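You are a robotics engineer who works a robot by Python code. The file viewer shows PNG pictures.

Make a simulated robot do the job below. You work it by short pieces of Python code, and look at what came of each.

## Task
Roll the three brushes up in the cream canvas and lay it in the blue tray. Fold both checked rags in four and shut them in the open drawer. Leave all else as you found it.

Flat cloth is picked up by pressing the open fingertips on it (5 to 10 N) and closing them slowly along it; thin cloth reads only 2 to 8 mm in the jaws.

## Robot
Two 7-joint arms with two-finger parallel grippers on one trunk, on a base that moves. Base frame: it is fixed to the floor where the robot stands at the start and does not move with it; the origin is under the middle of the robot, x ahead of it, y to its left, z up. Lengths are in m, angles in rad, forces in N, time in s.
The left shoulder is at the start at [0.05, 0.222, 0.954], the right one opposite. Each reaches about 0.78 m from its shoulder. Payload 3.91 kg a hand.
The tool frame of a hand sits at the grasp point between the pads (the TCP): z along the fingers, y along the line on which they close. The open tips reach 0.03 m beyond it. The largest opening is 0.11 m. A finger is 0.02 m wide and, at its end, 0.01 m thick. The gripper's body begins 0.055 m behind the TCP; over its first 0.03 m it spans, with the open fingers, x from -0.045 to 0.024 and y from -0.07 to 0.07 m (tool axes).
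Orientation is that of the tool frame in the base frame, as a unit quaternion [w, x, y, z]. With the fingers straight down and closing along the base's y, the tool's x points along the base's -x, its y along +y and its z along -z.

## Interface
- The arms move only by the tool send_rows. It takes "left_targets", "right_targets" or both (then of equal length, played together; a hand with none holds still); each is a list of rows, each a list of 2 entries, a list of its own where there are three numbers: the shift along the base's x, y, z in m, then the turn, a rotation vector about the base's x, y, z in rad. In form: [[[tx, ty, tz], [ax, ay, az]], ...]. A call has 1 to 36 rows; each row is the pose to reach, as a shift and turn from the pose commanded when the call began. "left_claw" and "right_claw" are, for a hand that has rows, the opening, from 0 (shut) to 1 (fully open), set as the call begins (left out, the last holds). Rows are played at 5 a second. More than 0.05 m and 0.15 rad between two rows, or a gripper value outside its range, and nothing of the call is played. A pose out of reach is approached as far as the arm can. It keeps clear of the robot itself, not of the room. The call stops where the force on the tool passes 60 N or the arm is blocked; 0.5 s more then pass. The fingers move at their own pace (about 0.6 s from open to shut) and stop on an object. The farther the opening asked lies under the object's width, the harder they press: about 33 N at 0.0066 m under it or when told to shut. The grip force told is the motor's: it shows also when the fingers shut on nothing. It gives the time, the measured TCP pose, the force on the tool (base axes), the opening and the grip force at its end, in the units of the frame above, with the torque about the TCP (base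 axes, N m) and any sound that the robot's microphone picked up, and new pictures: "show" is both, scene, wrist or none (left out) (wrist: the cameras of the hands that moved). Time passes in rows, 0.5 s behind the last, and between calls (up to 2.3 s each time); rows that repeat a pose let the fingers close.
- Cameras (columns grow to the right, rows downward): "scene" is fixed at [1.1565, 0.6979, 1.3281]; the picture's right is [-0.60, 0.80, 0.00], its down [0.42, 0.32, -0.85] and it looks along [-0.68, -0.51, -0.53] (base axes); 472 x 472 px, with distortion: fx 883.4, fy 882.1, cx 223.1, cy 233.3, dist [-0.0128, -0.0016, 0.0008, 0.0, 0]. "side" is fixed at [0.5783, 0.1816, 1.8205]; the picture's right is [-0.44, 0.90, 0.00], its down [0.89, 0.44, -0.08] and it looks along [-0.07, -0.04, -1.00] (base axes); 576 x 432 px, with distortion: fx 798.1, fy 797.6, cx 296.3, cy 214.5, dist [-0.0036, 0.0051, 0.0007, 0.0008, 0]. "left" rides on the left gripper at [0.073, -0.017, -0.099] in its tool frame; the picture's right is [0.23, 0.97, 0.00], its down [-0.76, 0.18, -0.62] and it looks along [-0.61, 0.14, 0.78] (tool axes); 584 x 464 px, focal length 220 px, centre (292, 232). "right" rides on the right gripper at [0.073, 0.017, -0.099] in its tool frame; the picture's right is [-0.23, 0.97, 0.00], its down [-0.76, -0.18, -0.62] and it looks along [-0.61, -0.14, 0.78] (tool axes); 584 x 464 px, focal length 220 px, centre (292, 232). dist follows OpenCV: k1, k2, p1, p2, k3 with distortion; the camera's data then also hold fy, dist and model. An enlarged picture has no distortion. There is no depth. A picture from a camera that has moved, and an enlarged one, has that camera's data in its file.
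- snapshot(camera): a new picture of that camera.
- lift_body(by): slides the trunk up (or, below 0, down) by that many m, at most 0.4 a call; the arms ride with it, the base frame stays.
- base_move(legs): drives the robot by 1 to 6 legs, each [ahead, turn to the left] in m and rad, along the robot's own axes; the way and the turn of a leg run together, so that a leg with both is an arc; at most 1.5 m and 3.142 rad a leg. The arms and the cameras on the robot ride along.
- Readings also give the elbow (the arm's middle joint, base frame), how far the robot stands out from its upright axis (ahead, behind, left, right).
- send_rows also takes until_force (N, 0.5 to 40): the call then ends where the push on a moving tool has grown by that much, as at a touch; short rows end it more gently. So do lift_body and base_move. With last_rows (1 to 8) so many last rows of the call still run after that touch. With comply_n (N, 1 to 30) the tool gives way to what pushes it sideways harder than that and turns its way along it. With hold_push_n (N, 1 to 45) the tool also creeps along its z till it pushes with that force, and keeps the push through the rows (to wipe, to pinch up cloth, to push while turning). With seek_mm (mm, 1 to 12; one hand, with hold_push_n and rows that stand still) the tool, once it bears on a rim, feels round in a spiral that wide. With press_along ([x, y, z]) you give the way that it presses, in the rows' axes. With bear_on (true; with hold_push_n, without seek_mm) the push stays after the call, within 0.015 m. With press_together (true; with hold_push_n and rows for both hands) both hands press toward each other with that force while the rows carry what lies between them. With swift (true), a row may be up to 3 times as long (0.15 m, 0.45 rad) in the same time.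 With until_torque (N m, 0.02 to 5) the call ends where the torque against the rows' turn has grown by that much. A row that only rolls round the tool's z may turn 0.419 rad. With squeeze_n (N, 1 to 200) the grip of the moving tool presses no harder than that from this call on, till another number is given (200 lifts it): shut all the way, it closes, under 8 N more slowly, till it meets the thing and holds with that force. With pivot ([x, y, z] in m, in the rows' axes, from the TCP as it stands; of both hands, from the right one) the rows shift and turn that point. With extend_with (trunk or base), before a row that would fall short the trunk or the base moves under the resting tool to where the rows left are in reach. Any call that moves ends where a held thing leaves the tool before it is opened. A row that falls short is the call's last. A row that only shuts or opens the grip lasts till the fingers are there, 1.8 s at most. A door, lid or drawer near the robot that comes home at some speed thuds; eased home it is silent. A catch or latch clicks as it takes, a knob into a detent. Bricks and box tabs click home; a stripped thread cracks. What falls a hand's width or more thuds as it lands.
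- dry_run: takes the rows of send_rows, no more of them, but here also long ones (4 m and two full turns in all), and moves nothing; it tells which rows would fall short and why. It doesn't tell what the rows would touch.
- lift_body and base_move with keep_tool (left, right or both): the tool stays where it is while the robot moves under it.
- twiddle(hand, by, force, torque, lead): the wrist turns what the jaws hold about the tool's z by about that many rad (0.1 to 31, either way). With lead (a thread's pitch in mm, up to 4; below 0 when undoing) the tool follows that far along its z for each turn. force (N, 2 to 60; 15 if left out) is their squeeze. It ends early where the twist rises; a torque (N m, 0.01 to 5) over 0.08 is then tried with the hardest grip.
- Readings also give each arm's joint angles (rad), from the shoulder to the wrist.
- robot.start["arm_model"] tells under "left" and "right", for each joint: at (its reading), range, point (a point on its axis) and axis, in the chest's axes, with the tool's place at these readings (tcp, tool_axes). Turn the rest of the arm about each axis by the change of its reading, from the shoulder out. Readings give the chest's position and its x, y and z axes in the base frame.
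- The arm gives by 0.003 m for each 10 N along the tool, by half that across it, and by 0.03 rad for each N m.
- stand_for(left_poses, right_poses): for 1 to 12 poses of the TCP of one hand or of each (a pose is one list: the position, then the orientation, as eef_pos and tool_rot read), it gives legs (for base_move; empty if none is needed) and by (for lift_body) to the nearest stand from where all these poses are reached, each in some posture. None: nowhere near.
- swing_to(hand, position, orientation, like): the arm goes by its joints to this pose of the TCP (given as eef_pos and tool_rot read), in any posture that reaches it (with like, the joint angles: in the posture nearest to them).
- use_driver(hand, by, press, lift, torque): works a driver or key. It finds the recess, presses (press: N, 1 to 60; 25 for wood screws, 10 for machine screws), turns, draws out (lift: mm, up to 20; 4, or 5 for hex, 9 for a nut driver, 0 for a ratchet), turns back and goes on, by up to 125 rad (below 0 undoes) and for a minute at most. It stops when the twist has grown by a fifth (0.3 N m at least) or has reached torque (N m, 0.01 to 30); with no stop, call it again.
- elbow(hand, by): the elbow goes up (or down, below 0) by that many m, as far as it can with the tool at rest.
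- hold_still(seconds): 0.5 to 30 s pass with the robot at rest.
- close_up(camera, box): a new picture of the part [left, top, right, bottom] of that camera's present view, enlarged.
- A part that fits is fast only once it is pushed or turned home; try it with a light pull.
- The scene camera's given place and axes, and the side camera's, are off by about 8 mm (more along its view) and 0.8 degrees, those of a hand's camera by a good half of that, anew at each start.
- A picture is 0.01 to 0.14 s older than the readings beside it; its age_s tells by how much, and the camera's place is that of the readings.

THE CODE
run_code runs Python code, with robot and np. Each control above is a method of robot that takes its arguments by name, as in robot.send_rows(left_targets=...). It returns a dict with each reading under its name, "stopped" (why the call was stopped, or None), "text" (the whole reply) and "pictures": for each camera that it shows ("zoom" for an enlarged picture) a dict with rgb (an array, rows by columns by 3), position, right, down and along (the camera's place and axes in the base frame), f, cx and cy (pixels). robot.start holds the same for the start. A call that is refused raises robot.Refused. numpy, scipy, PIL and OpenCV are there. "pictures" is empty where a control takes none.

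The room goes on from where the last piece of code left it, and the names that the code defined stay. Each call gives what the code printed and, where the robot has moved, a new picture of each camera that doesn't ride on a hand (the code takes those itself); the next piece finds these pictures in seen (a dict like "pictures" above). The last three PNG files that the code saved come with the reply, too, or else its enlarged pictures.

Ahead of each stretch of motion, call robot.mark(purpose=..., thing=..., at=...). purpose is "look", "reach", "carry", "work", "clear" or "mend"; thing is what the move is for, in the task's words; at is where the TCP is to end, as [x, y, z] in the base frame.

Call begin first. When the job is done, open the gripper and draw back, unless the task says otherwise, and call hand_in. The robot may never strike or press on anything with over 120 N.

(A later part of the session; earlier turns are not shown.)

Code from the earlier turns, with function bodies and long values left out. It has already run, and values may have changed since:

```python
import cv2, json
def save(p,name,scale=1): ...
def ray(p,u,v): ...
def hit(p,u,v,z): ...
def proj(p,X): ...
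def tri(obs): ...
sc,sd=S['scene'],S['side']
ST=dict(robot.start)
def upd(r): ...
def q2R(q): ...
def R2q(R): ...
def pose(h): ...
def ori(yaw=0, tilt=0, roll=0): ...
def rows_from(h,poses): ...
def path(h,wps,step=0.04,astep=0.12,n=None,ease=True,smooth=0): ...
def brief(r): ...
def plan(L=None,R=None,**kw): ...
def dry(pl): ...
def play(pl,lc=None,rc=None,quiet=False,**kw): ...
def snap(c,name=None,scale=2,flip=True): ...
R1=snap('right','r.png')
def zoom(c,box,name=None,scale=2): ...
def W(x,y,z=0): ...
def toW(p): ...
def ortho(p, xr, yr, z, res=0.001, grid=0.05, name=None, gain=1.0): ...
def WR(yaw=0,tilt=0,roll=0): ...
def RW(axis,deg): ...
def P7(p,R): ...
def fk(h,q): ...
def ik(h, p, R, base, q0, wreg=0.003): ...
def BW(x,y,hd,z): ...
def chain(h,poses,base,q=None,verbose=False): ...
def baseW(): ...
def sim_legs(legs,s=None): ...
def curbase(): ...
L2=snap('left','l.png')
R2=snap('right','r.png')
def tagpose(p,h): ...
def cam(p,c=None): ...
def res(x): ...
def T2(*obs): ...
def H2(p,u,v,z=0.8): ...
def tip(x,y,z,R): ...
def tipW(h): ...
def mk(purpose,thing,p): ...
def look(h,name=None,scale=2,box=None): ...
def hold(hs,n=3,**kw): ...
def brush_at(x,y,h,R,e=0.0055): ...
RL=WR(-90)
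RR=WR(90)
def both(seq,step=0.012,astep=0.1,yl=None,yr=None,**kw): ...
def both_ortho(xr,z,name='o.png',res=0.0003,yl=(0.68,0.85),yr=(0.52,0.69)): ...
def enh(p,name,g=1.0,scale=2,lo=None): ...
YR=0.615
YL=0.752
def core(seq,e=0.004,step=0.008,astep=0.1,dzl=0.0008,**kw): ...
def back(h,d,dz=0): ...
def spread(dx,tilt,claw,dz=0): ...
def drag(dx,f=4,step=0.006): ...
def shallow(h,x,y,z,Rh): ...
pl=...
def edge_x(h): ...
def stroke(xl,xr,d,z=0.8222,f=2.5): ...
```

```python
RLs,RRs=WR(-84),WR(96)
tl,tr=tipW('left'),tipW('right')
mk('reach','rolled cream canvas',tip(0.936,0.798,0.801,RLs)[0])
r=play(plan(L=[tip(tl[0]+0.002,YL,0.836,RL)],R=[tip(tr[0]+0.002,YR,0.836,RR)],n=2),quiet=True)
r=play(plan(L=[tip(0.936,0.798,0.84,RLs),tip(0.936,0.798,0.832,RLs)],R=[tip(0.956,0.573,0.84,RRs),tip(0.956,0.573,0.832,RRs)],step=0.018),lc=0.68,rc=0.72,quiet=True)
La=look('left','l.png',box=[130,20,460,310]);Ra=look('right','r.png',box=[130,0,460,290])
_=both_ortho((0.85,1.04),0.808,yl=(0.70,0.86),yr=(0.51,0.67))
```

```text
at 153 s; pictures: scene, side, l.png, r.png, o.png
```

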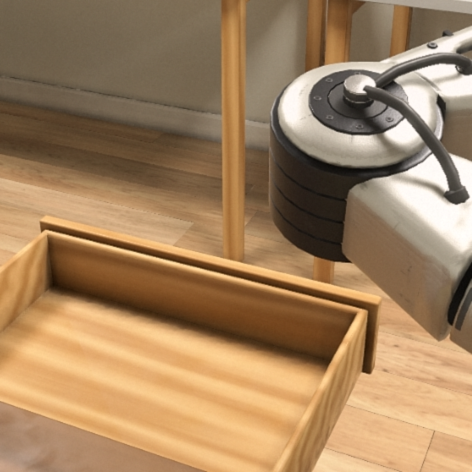

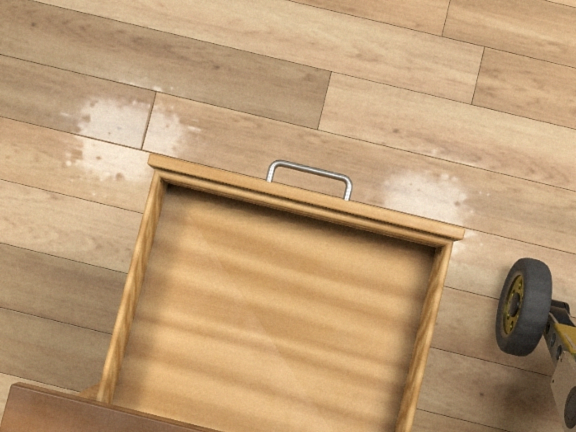

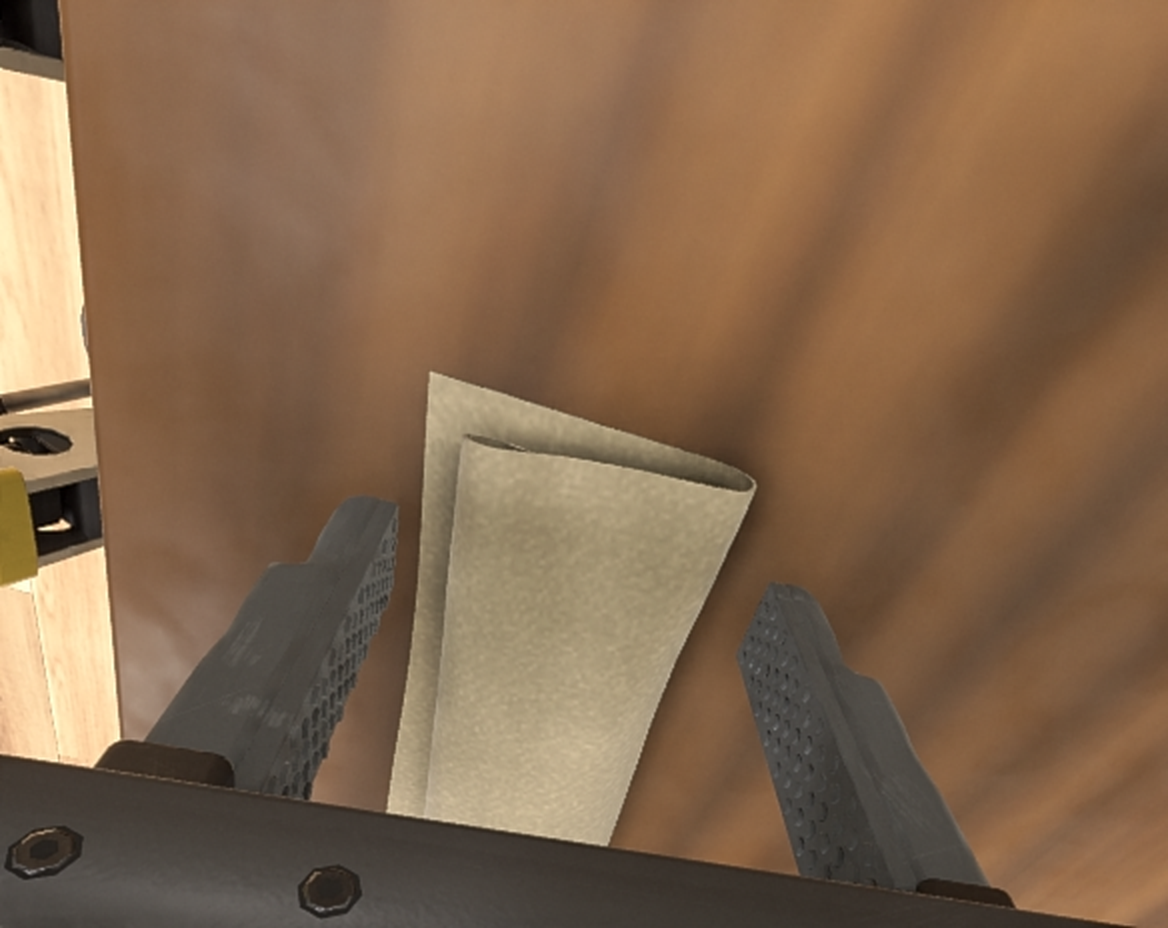

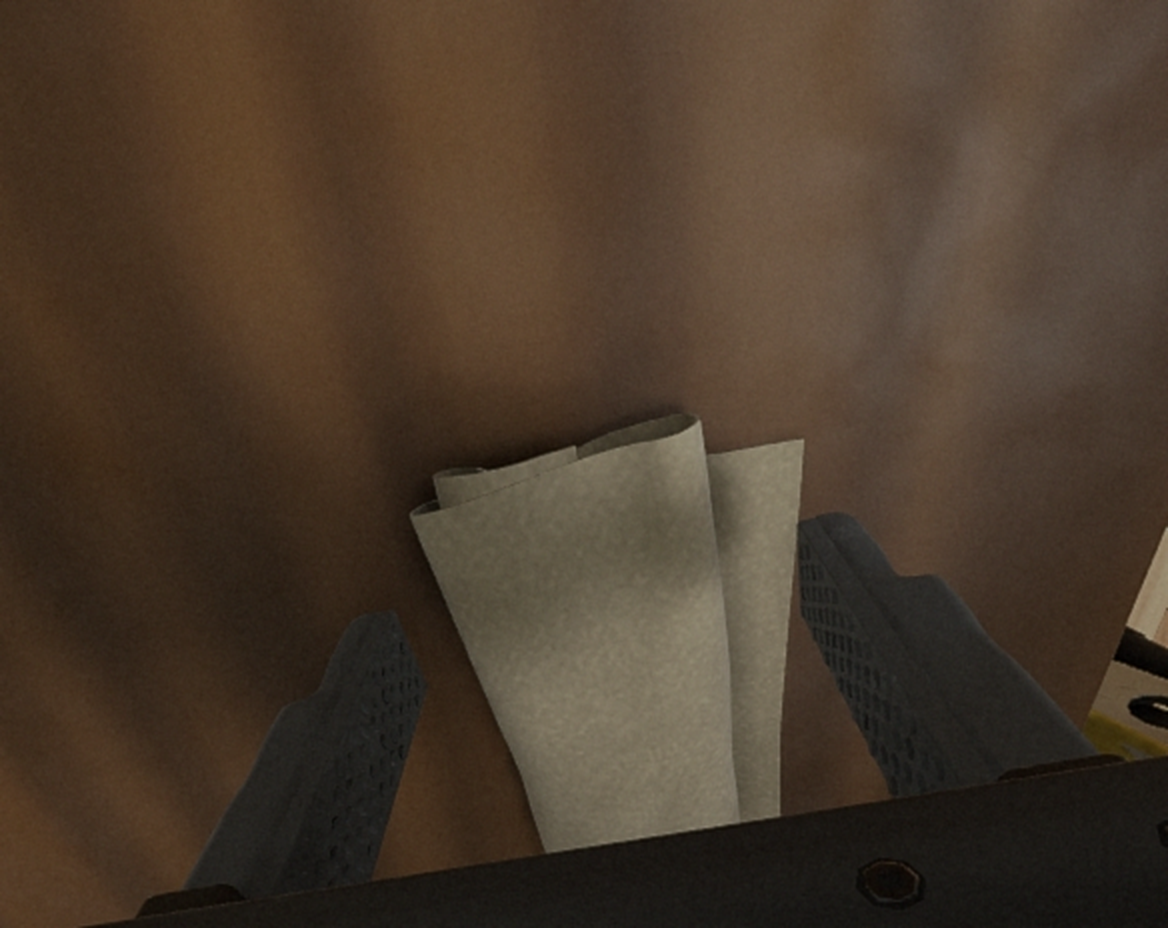

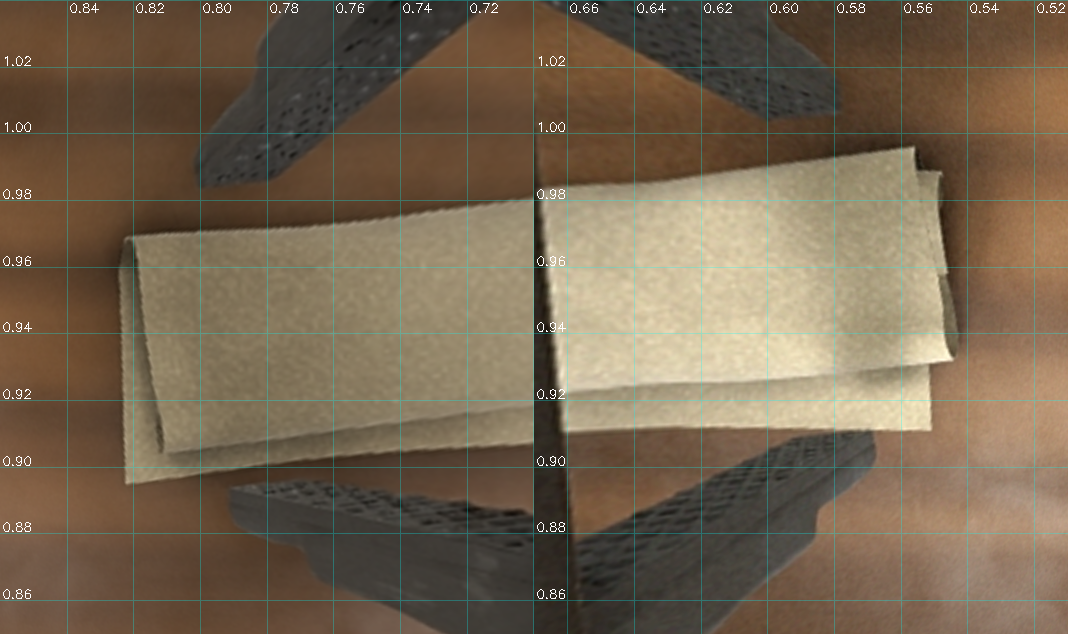

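```python
r=play(plan(L=[tip(0.939,0.797,0.8022,RLs)],R=[tip(0.960,0.574,0.8014,RRs)],step=0.012),quiet=True)
r=hold(['left','right'],2,hold_push_n=5); print(tipW('left'),tipW('right'))
r=hold(['left','right'],8,lc=0.0,rc=0.0,hold_push_n=5,squeeze_n=25); print(tipW('left'),tipW('right'))
La=look('left','l.png',box=[130,20,460,310]);Ra=look('right','r.png',box=[130,0,460,290])
```

```text
t=155.3 stopped=None
 left p=[0.7374, 0.9865, 0.8315] F=[-1.4, 0.1, 7.0] op=0.0745 gf=0.1
 right p=[0.807, 0.7742, 0.8313] F=[-0.3, -1.2, 5.1] op=0.0788 gf=0.1
[0.9389 0.7969 0.8015] [0.9596 0.5746 0.8013]
t=159.3 stopped=None
 left p=[0.738, 0.9852, 0.8318] F=[-2.0, -2.9, 4.8] op=0.004 gf=32.7
 right p=[0.8066, 0.7744, 0.8311] F=[-0.8, 1.1, 5.1] op=0.0065 gf=28.5
[0.9394 0.7957 0.8018] [0.9593 0.5747 0.8011]
at 159 s; pictures: scene, side, l.png, r.png
```

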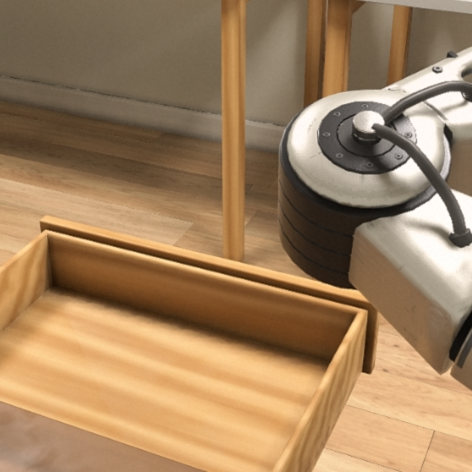

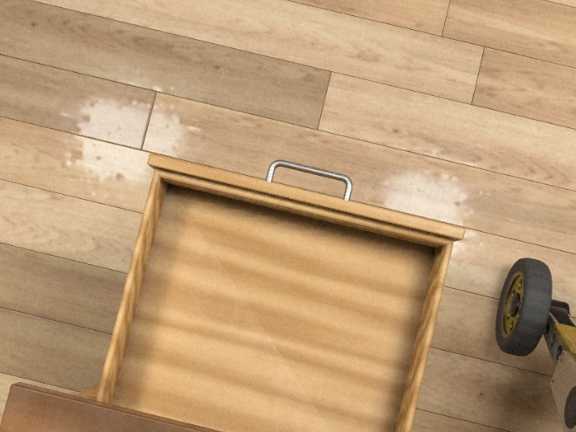

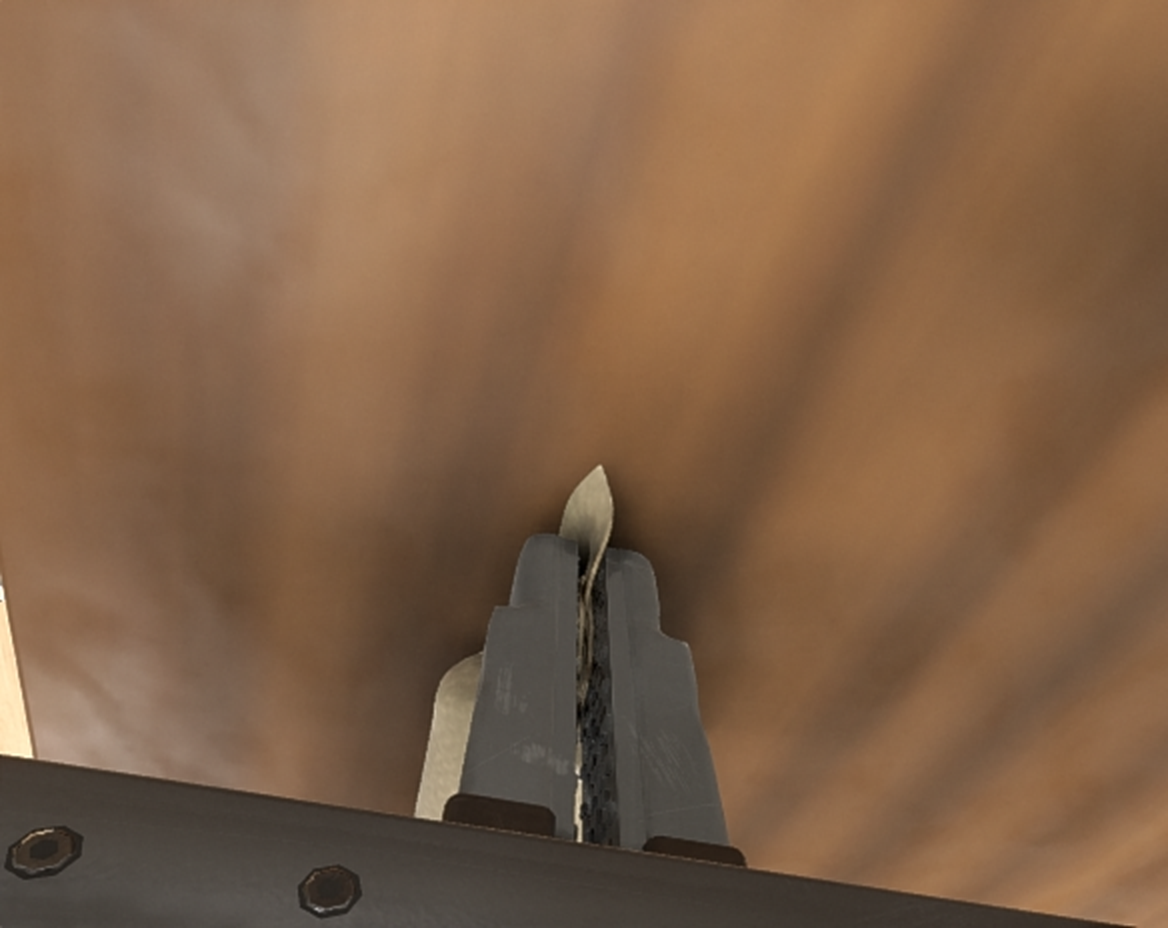

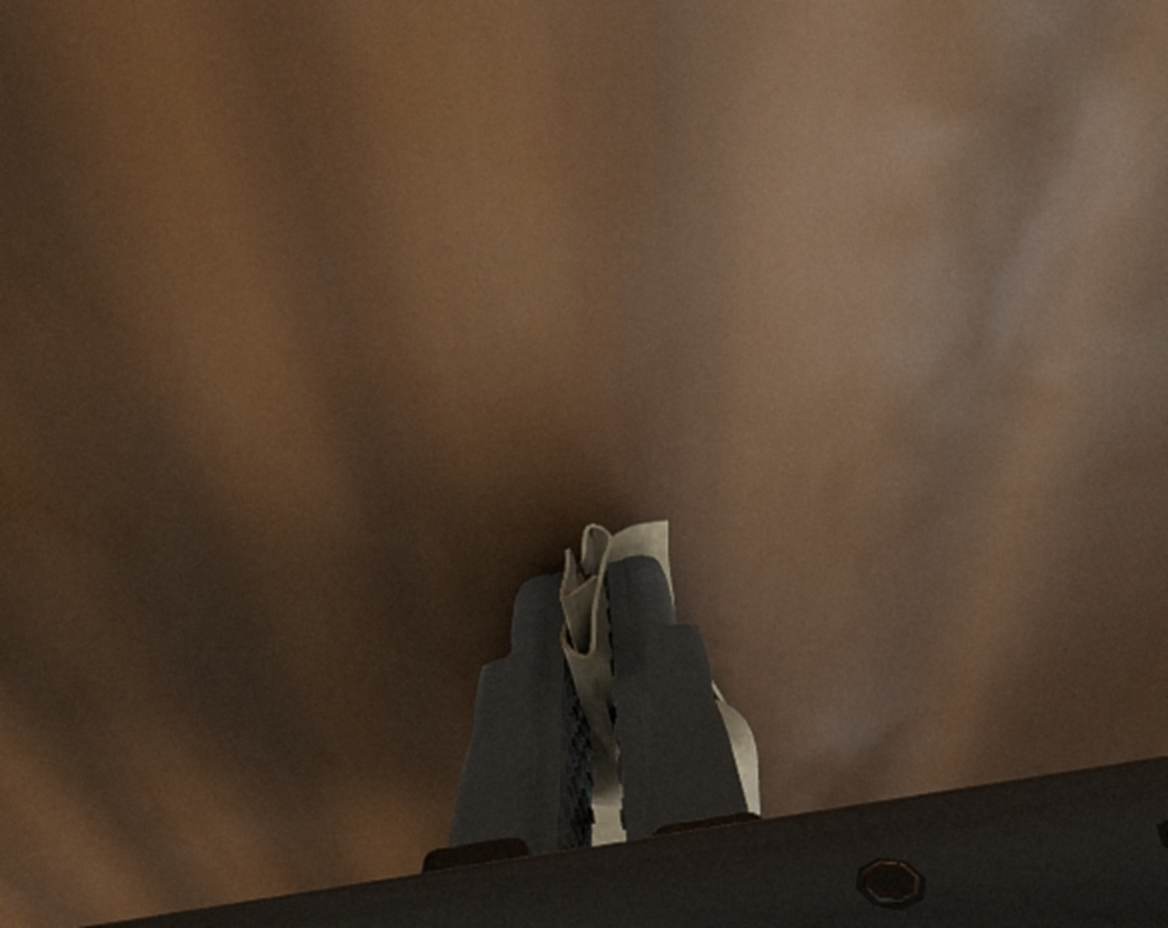

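```python
mk('carry','rolled cream canvas',tip(1.305,0.79,0.815,RL)[0])
r=play(plan(L=[tip(0.941,0.7945,0.812,RLs),tip(0.955,0.7945,0.84,WR(-87))],R=[tip(0.960,0.5755,0.8115,RRs),tip(0.966,0.5752,0.84,WR(93))],step=0.008,smooth=0.5))
La=look('left','l.png',box=[190,130,400,310]);Ra=look('right','r.png',box=[190,110,400,290])
```

```text
t=161.1 stopped=None
 left p=[0.7533, 0.9886, 0.8671] F=[-0.7, -3.1, -0.5] op=0.0038 gf=32.6
 right p=[0.8143, 0.7759, 0.868] F=[0.3, 1.8, 0.5] op=0.0061 gf=28.4
at 161 s; pictures: scene, side, l.png, r.png
```

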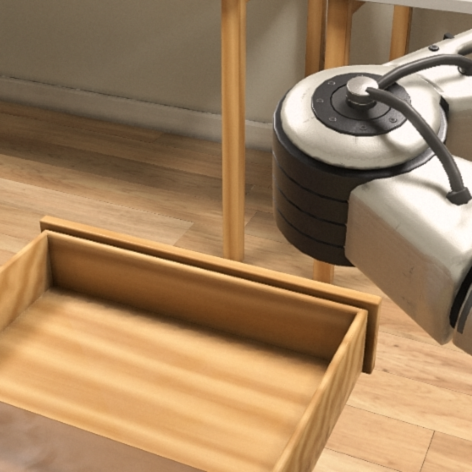

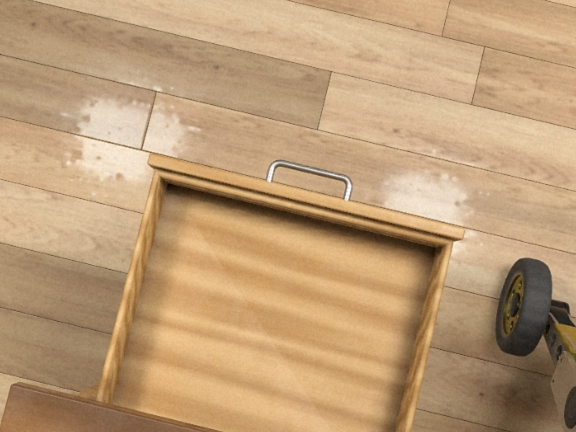

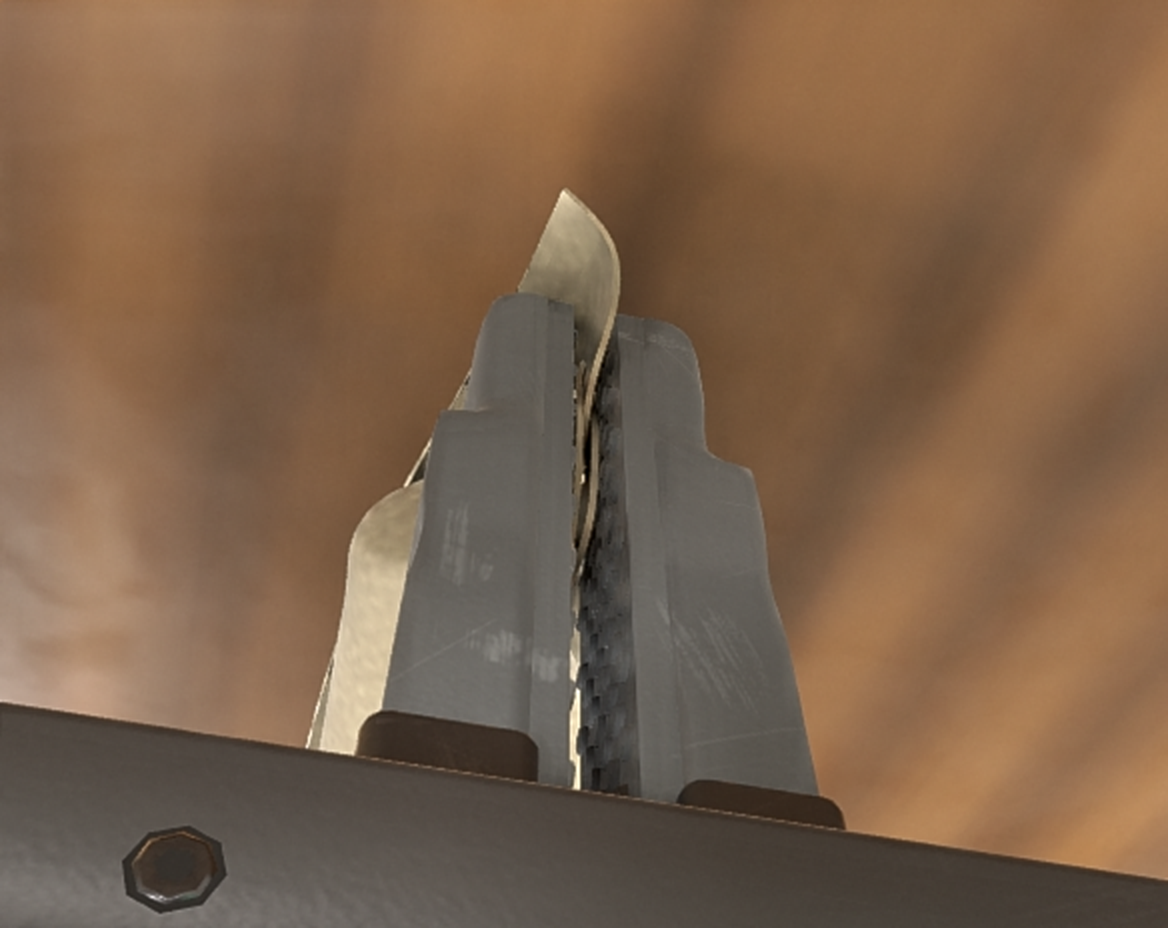

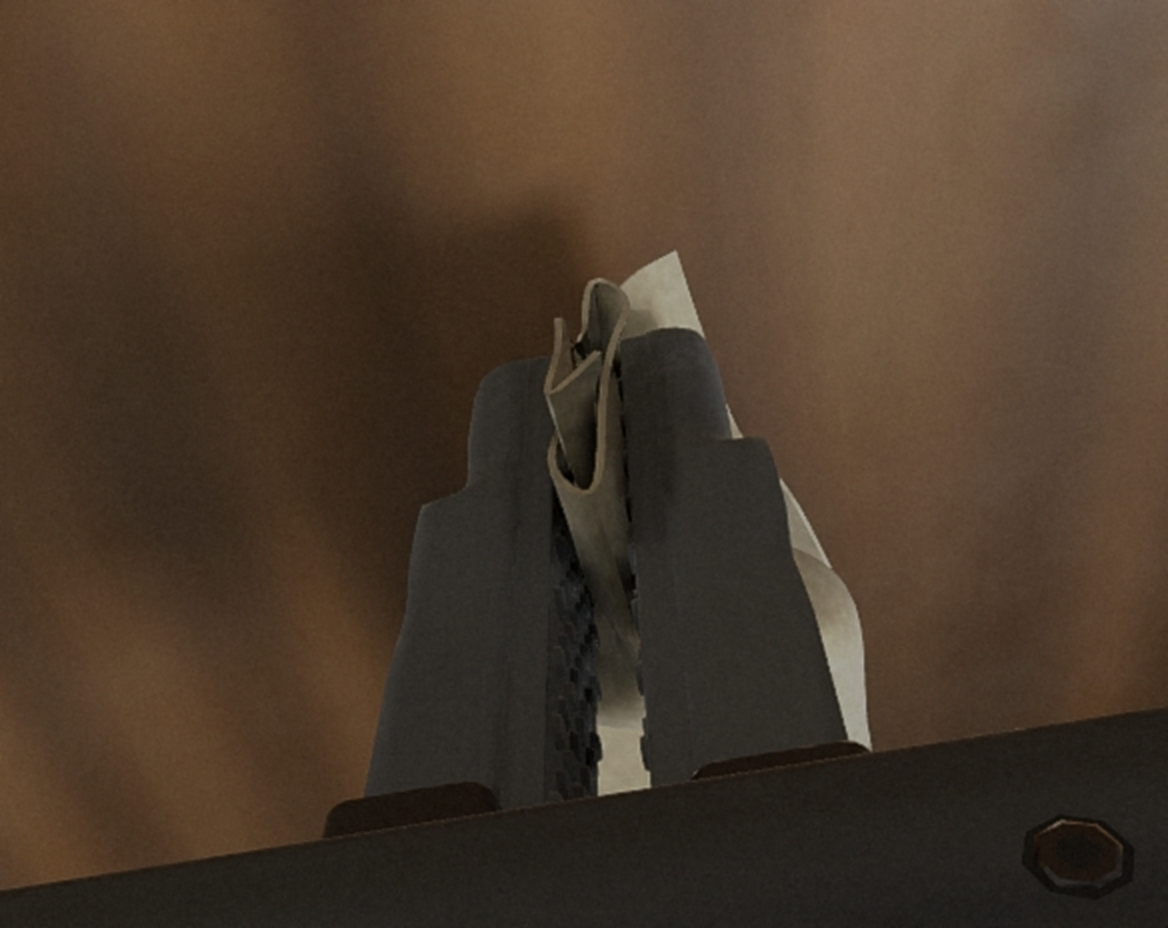

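```python
def hitY(p,u,v,y):
    p=cam(p); o=toW(p['position']); d=toW(ray(p,u/2,v/2)); return o+d*(y-o[1])/d[1]
for yy in(0.10,0.125,0.15):
    print(yy,'L cover',hitY(L2,203,290,0.717+yy),hitY(L2,305,280,0.717+yy),hitY(L2,358,270,0.717+yy),'R',hitY(R2,1012,188,0.717-yy),hitY(R2,890,190,0.717-yy))
print('knee at start',[hit(sd,715/2,140/2,z) for z in(0.3,0.4)])
print(ST['stands out'],ST['chest position'])
for bx in(0.62,0.65,0.68):
    for t in(-15,-25,-35):
        b=BW(bx,0.717,0,1.153)
        print(bx,t,chain('left',[tip(1.295,0.7945,0.815,RW('y',t)*RL)],b)[0],chain('right',[tip(1.295,0.575,0.815,RW('y',t)*RR)],b)[0])
save(R1,'r.png',2)
ortho(cam(R2),(1.18,1.44),(0.46,0.90),0.828,0.0005,0.02,'o.png',1.5)
```

```text
0.1 L cover [0.5776 0.817  0.6461] [0.6448 0.817  0.5495] [0.6815 0.817  0.4659] R [0.57   0.617  0.6364] [0.6343 0.617  0.5276]
0.125 L cover [0.6171 0.842  0.6978] [0.6778 0.842  0.6106] [0.7109 0.842  0.5352] R [0.6328 0.592  0.7178] [0.6875 0.592  0.6253]
0.15 L cover [0.6567 0.867  0.7495] [0.7108 0.867  0.6717] [0.7404 0.867  0.6044] R [0.6956 0.567  0.7993] [0.7406 0.567  0.7231]
knee at start [array([0.1646, 0.1108, 0.3   ]), array([0.1918, 0.1154, 0.4   ])]
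[0.44, 0.29, 0.41, 0.47] [0.4053, 0.8302, 1.1531]
0.62 -15 [13] [2]
0.62 -25 [0] [0]
0.62 -35 [0] [0]
0.65 -15 [0] [0]
0.65 -25 [0] [0]
0.65 -35 [0] [0]
0.68 -15 [0] [0]
0.68 -25 [0] [0]
0.68 -35 [0] [0]
at 161 s; pictures: r.png, o.png
```

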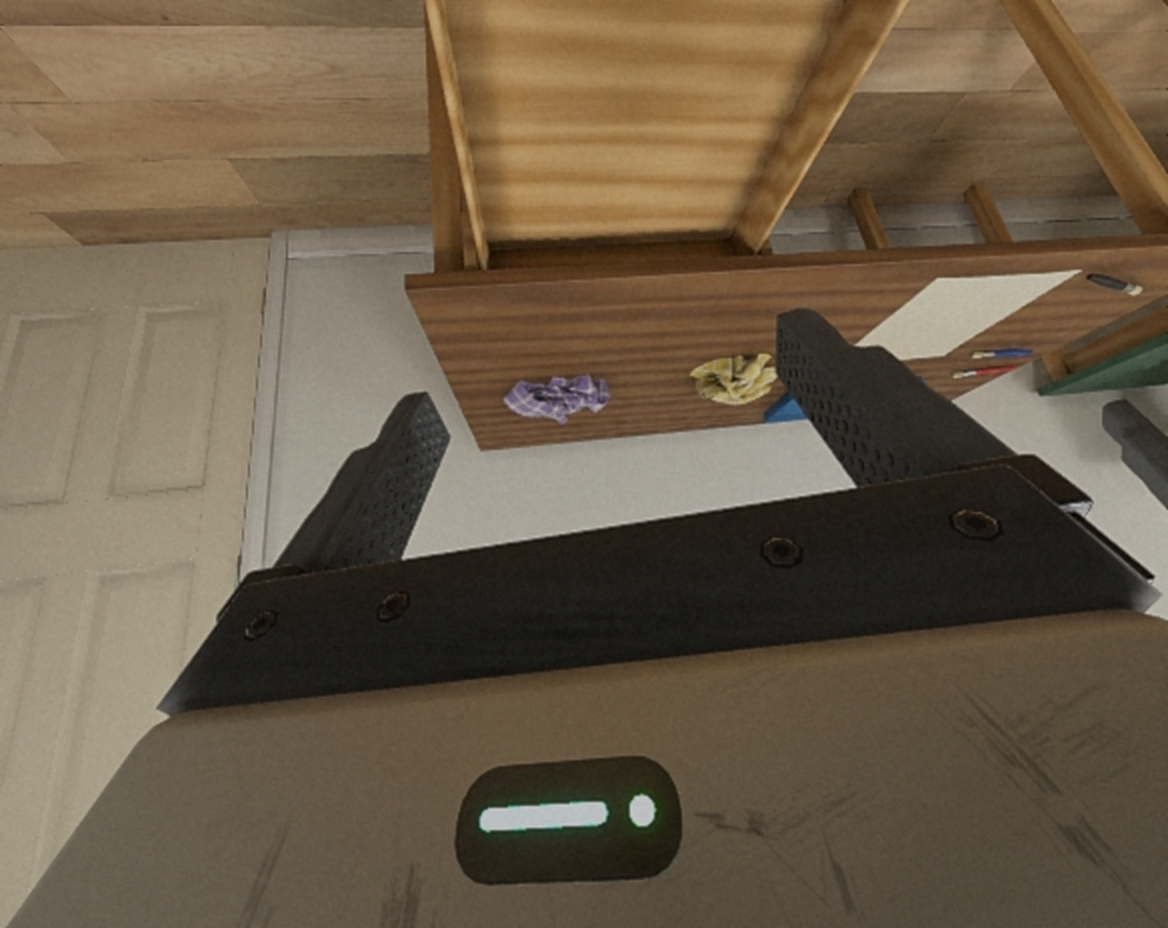

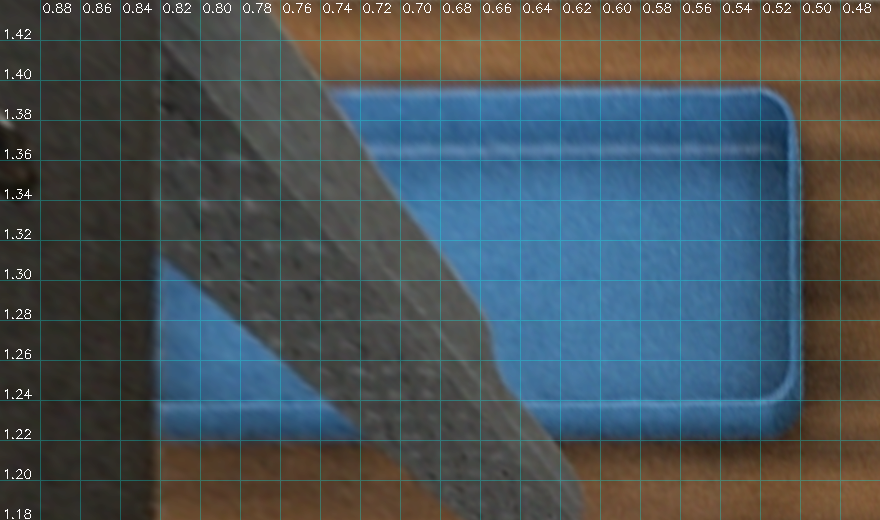

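```python
r=upd(robot.base_move(legs=[[0.075,0]])); print(r['stopped'],baseW(),tipW('left'),tipW('right'),r['left_opening'],r['right_opening'])
R15L,R15R=RW('y',-14)*RL,RW('y',-14)*RR
pl=plan(L=[tip(1.12,0.793,0.875,RW('y',-5)*RL),tip(1.30,0.792,0.875,R15L)],R=[tip(1.125,0.573,0.875,RW('y',-5)*RR),tip(1.30,0.572,0.875,R15R)],step=0.028,smooth=1.0)
r=play(pl); print(tipW('left'),tipW('right'))
La=look('left','l.png');Ra=look('right','r.png')
_=both_ortho((1.2,1.42),0.828,yl=(0.74,0.90),yr=(0.47,0.63),res=0.0004)
```

```text
None (np.float64(0.6525694710876007), np.float64(0.7193698251973383), np.float64(-0.001147473507268515)) [1.0274 0.7954 0.837 ] [1.0394 0.5748 0.8374] 0.0038 0.0061
t=165.1 stopped=None
 left p=[1.0832, 1.0605, 0.9041] F=[-1.5, -1.7, 0.2] op=0.0038 gf=32.9
 right p=[1.1328, 0.8469, 0.9041] F=[-1.0, 0.2, 1.5] op=0.004 gf=32.8
[1.2999 0.7919 0.875 ] [1.3006 0.5726 0.875 ]
at 165 s; pictures: scene, side, l.png, r.png, o.png
```

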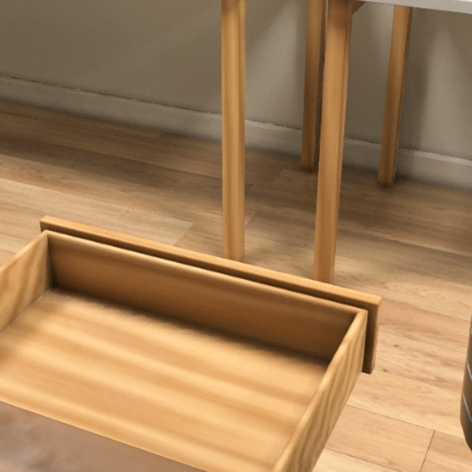

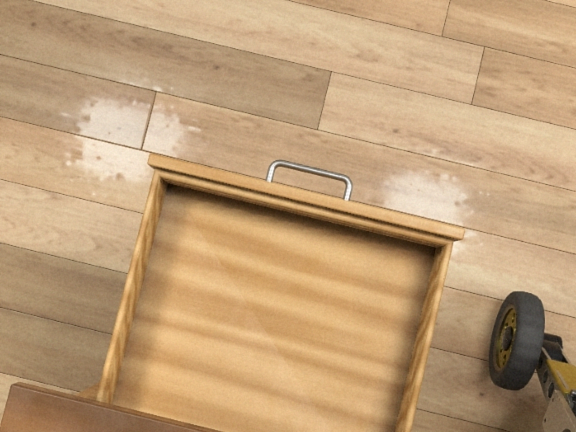

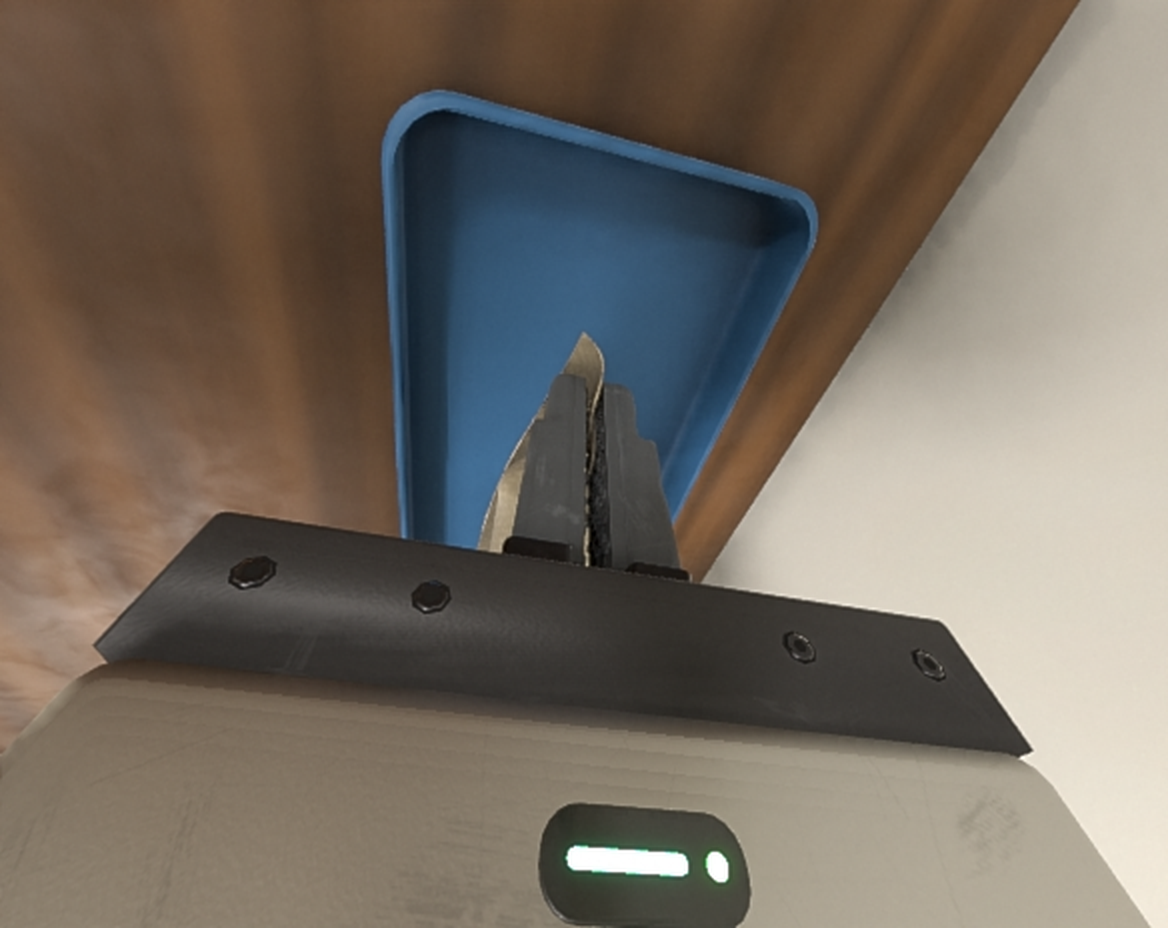

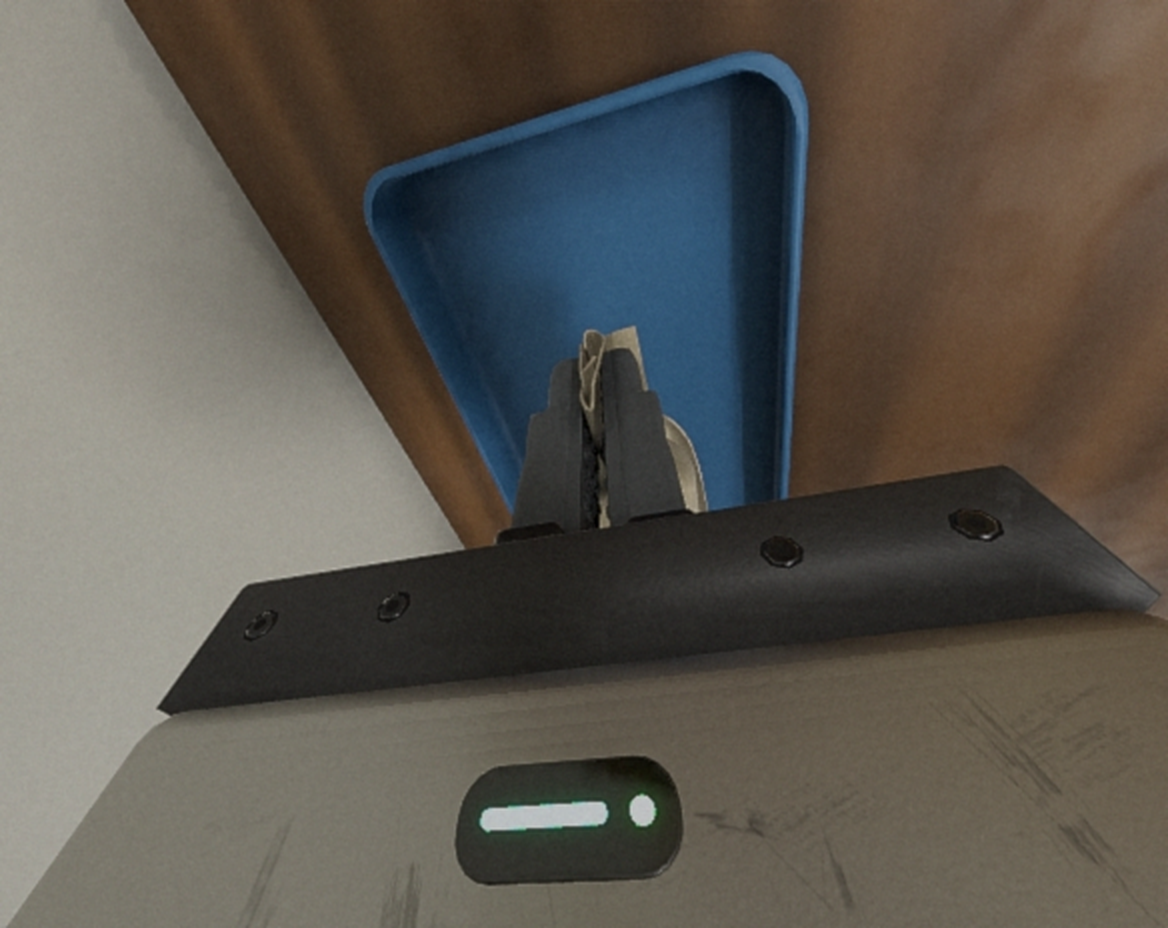

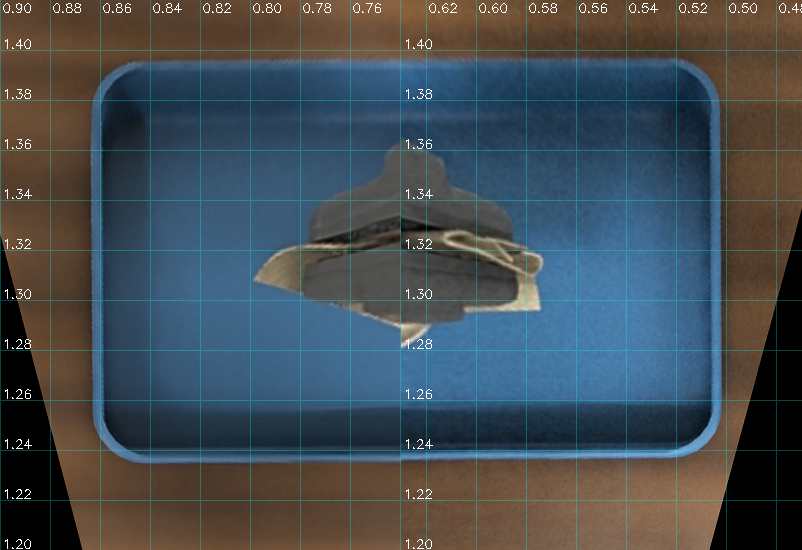

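```python
R15L,R15R=RW('y',-16)*RL,RW('y',-16)*RR
pl=plan(L=[tip(1.297,0.792,0.835,R15L),tip(1.313,0.792,0.8135,R15L)],R=[tip(1.297,0.5725,0.835,R15R),tip(1.313,0.5725,0.813,R15R)],step=0.01,smooth=0.5)
mk('carry','rolled cream canvas',pl['left'][-1][0])
r=play(pl); print(tipW('left'),tipW('right'))
mk('clear','rolled cream canvas',tip(1.25,0.80,0.93,RL)[0])
r=play({h:[back(h,0,0.001),back(h,0,0.003)] for h in('left','right')},lc=0.38,rc=0.38,squeeze_n=200,quiet=True)
r=play(plan(L=[back('left',0.06),tip(1.27,0.80,0.93,R15L)],R=[back('right',0.06),tip(1.27,0.565,0.93,R15R)],step=0.025,smooth=0.5))
La=look('left','l.png',box=[130,60,460,310]);Ra=look('right','r.png',box=[130,40,460,290])
_=both_ortho((1.2,1.42),0.81,yl=(0.68,0.90),yr=(0.47,0.69),res=0.0004)
```

```text
t=167.1 stopped=None
 left p=[1.0944, 1.0627, 0.8424] F=[-1.0, -2.6, -0.9] op=0.0038 gf=33.0
 right p=[1.1436, 0.8488, 0.8421] F=[-0.3, 1.1, 1.3] op=0.004 gf=33.4
[1.3122 0.7916 0.8135] [1.3124 0.5722 0.8132]
t=169.5 stopped=None
 left p=[1.0501, 1.0621, 0.9588] F=[0.2, -0.2, -1.1] op=0.0418 gf=0.0
 right p=[1.1037, 0.8325, 0.9592] F=[-0.1, -0.8, 0.0] op=0.0419 gf=0.0
at 169 s; pictures: scene, side, l.png, r.png, o.png
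```

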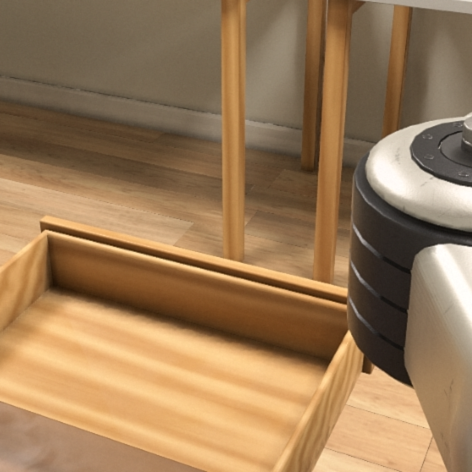

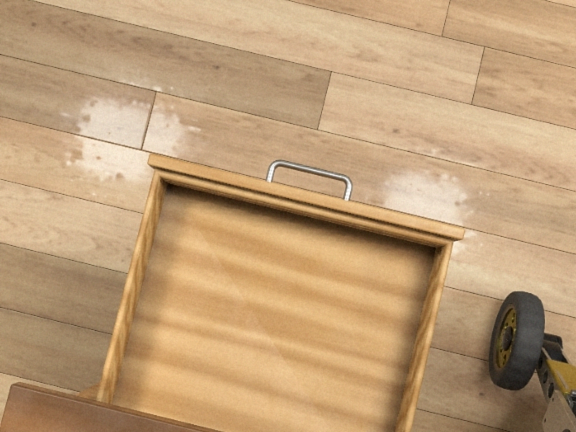

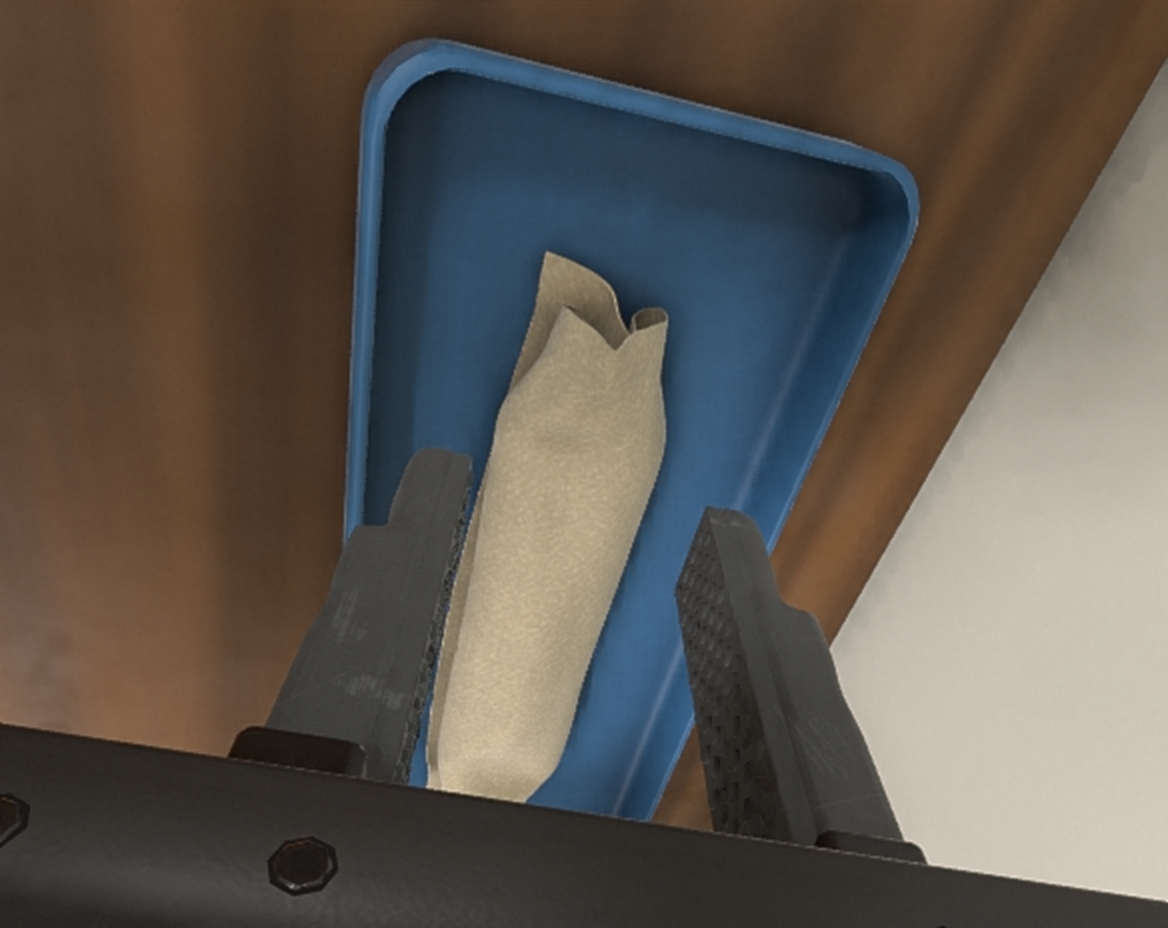

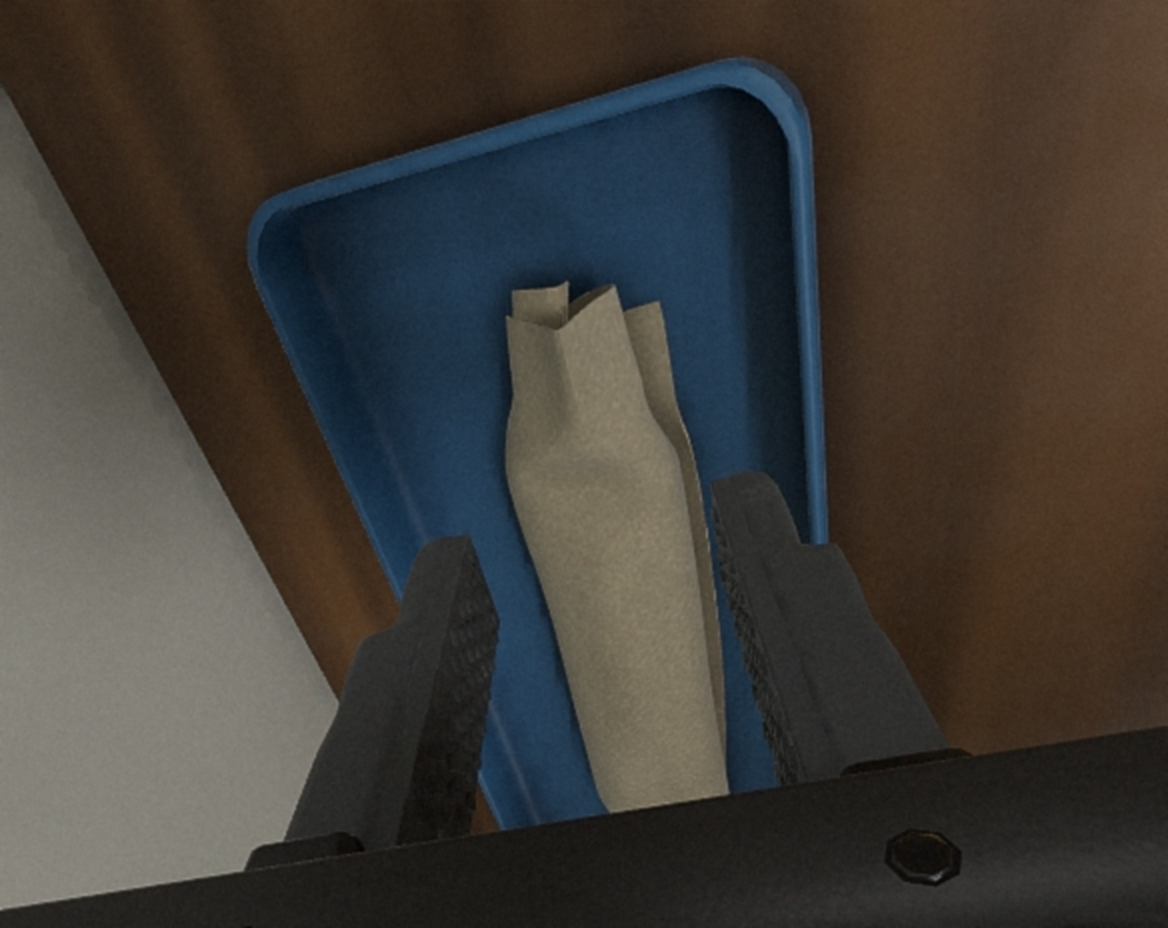

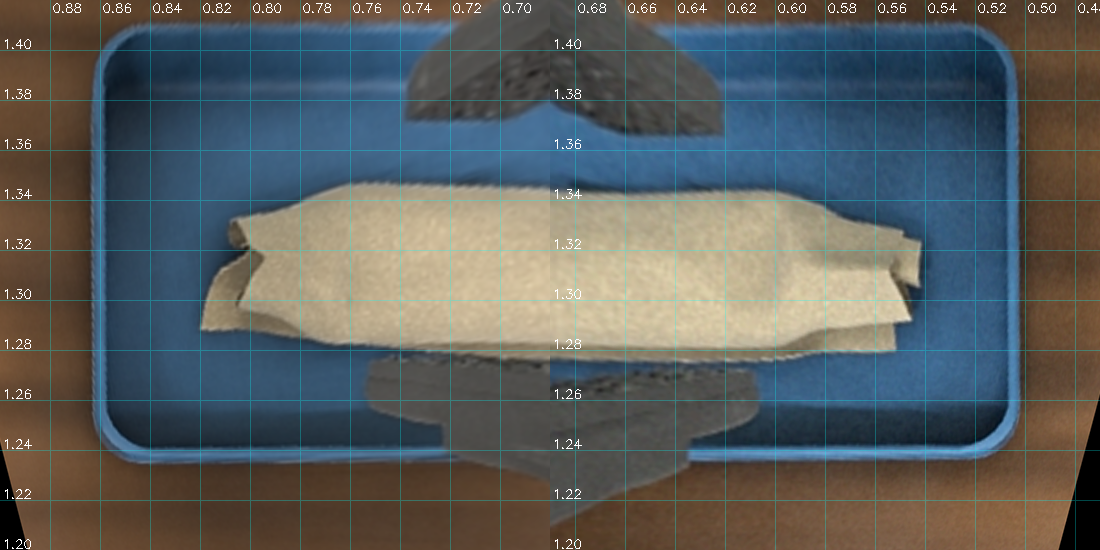

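```python
tr_=tip(1.13,0.35,0.97,WR(15)); tl=tip(1.08,0.60,0.99,WR(-75,25))
pl=plan(L=[tl],R=[tip(1.2,0.47,0.97,WR(55)),tr_],smooth=0.8); 
mk('reach','yellow checked rag',tr_[0]); dry(pl)
r=play(pl,lc=1.0,rc=1.0)
La=look('left','l.png');Ra=look('right','r.png')
```

```text
DRY every row is in reach
t=172.5 stopped=None
 left p=[0.9137, 0.8366, 1.0172] F=[-1.9, -1.1, -1.2] op=0.1098 gf=0.0
 right p=[1.0231, 0.593, 0.9996] F=[-0.5, -0.6, 0.7] op=0.11 gf=0.0
at 172 s; pictures: scene, side, l.png, r.png
```

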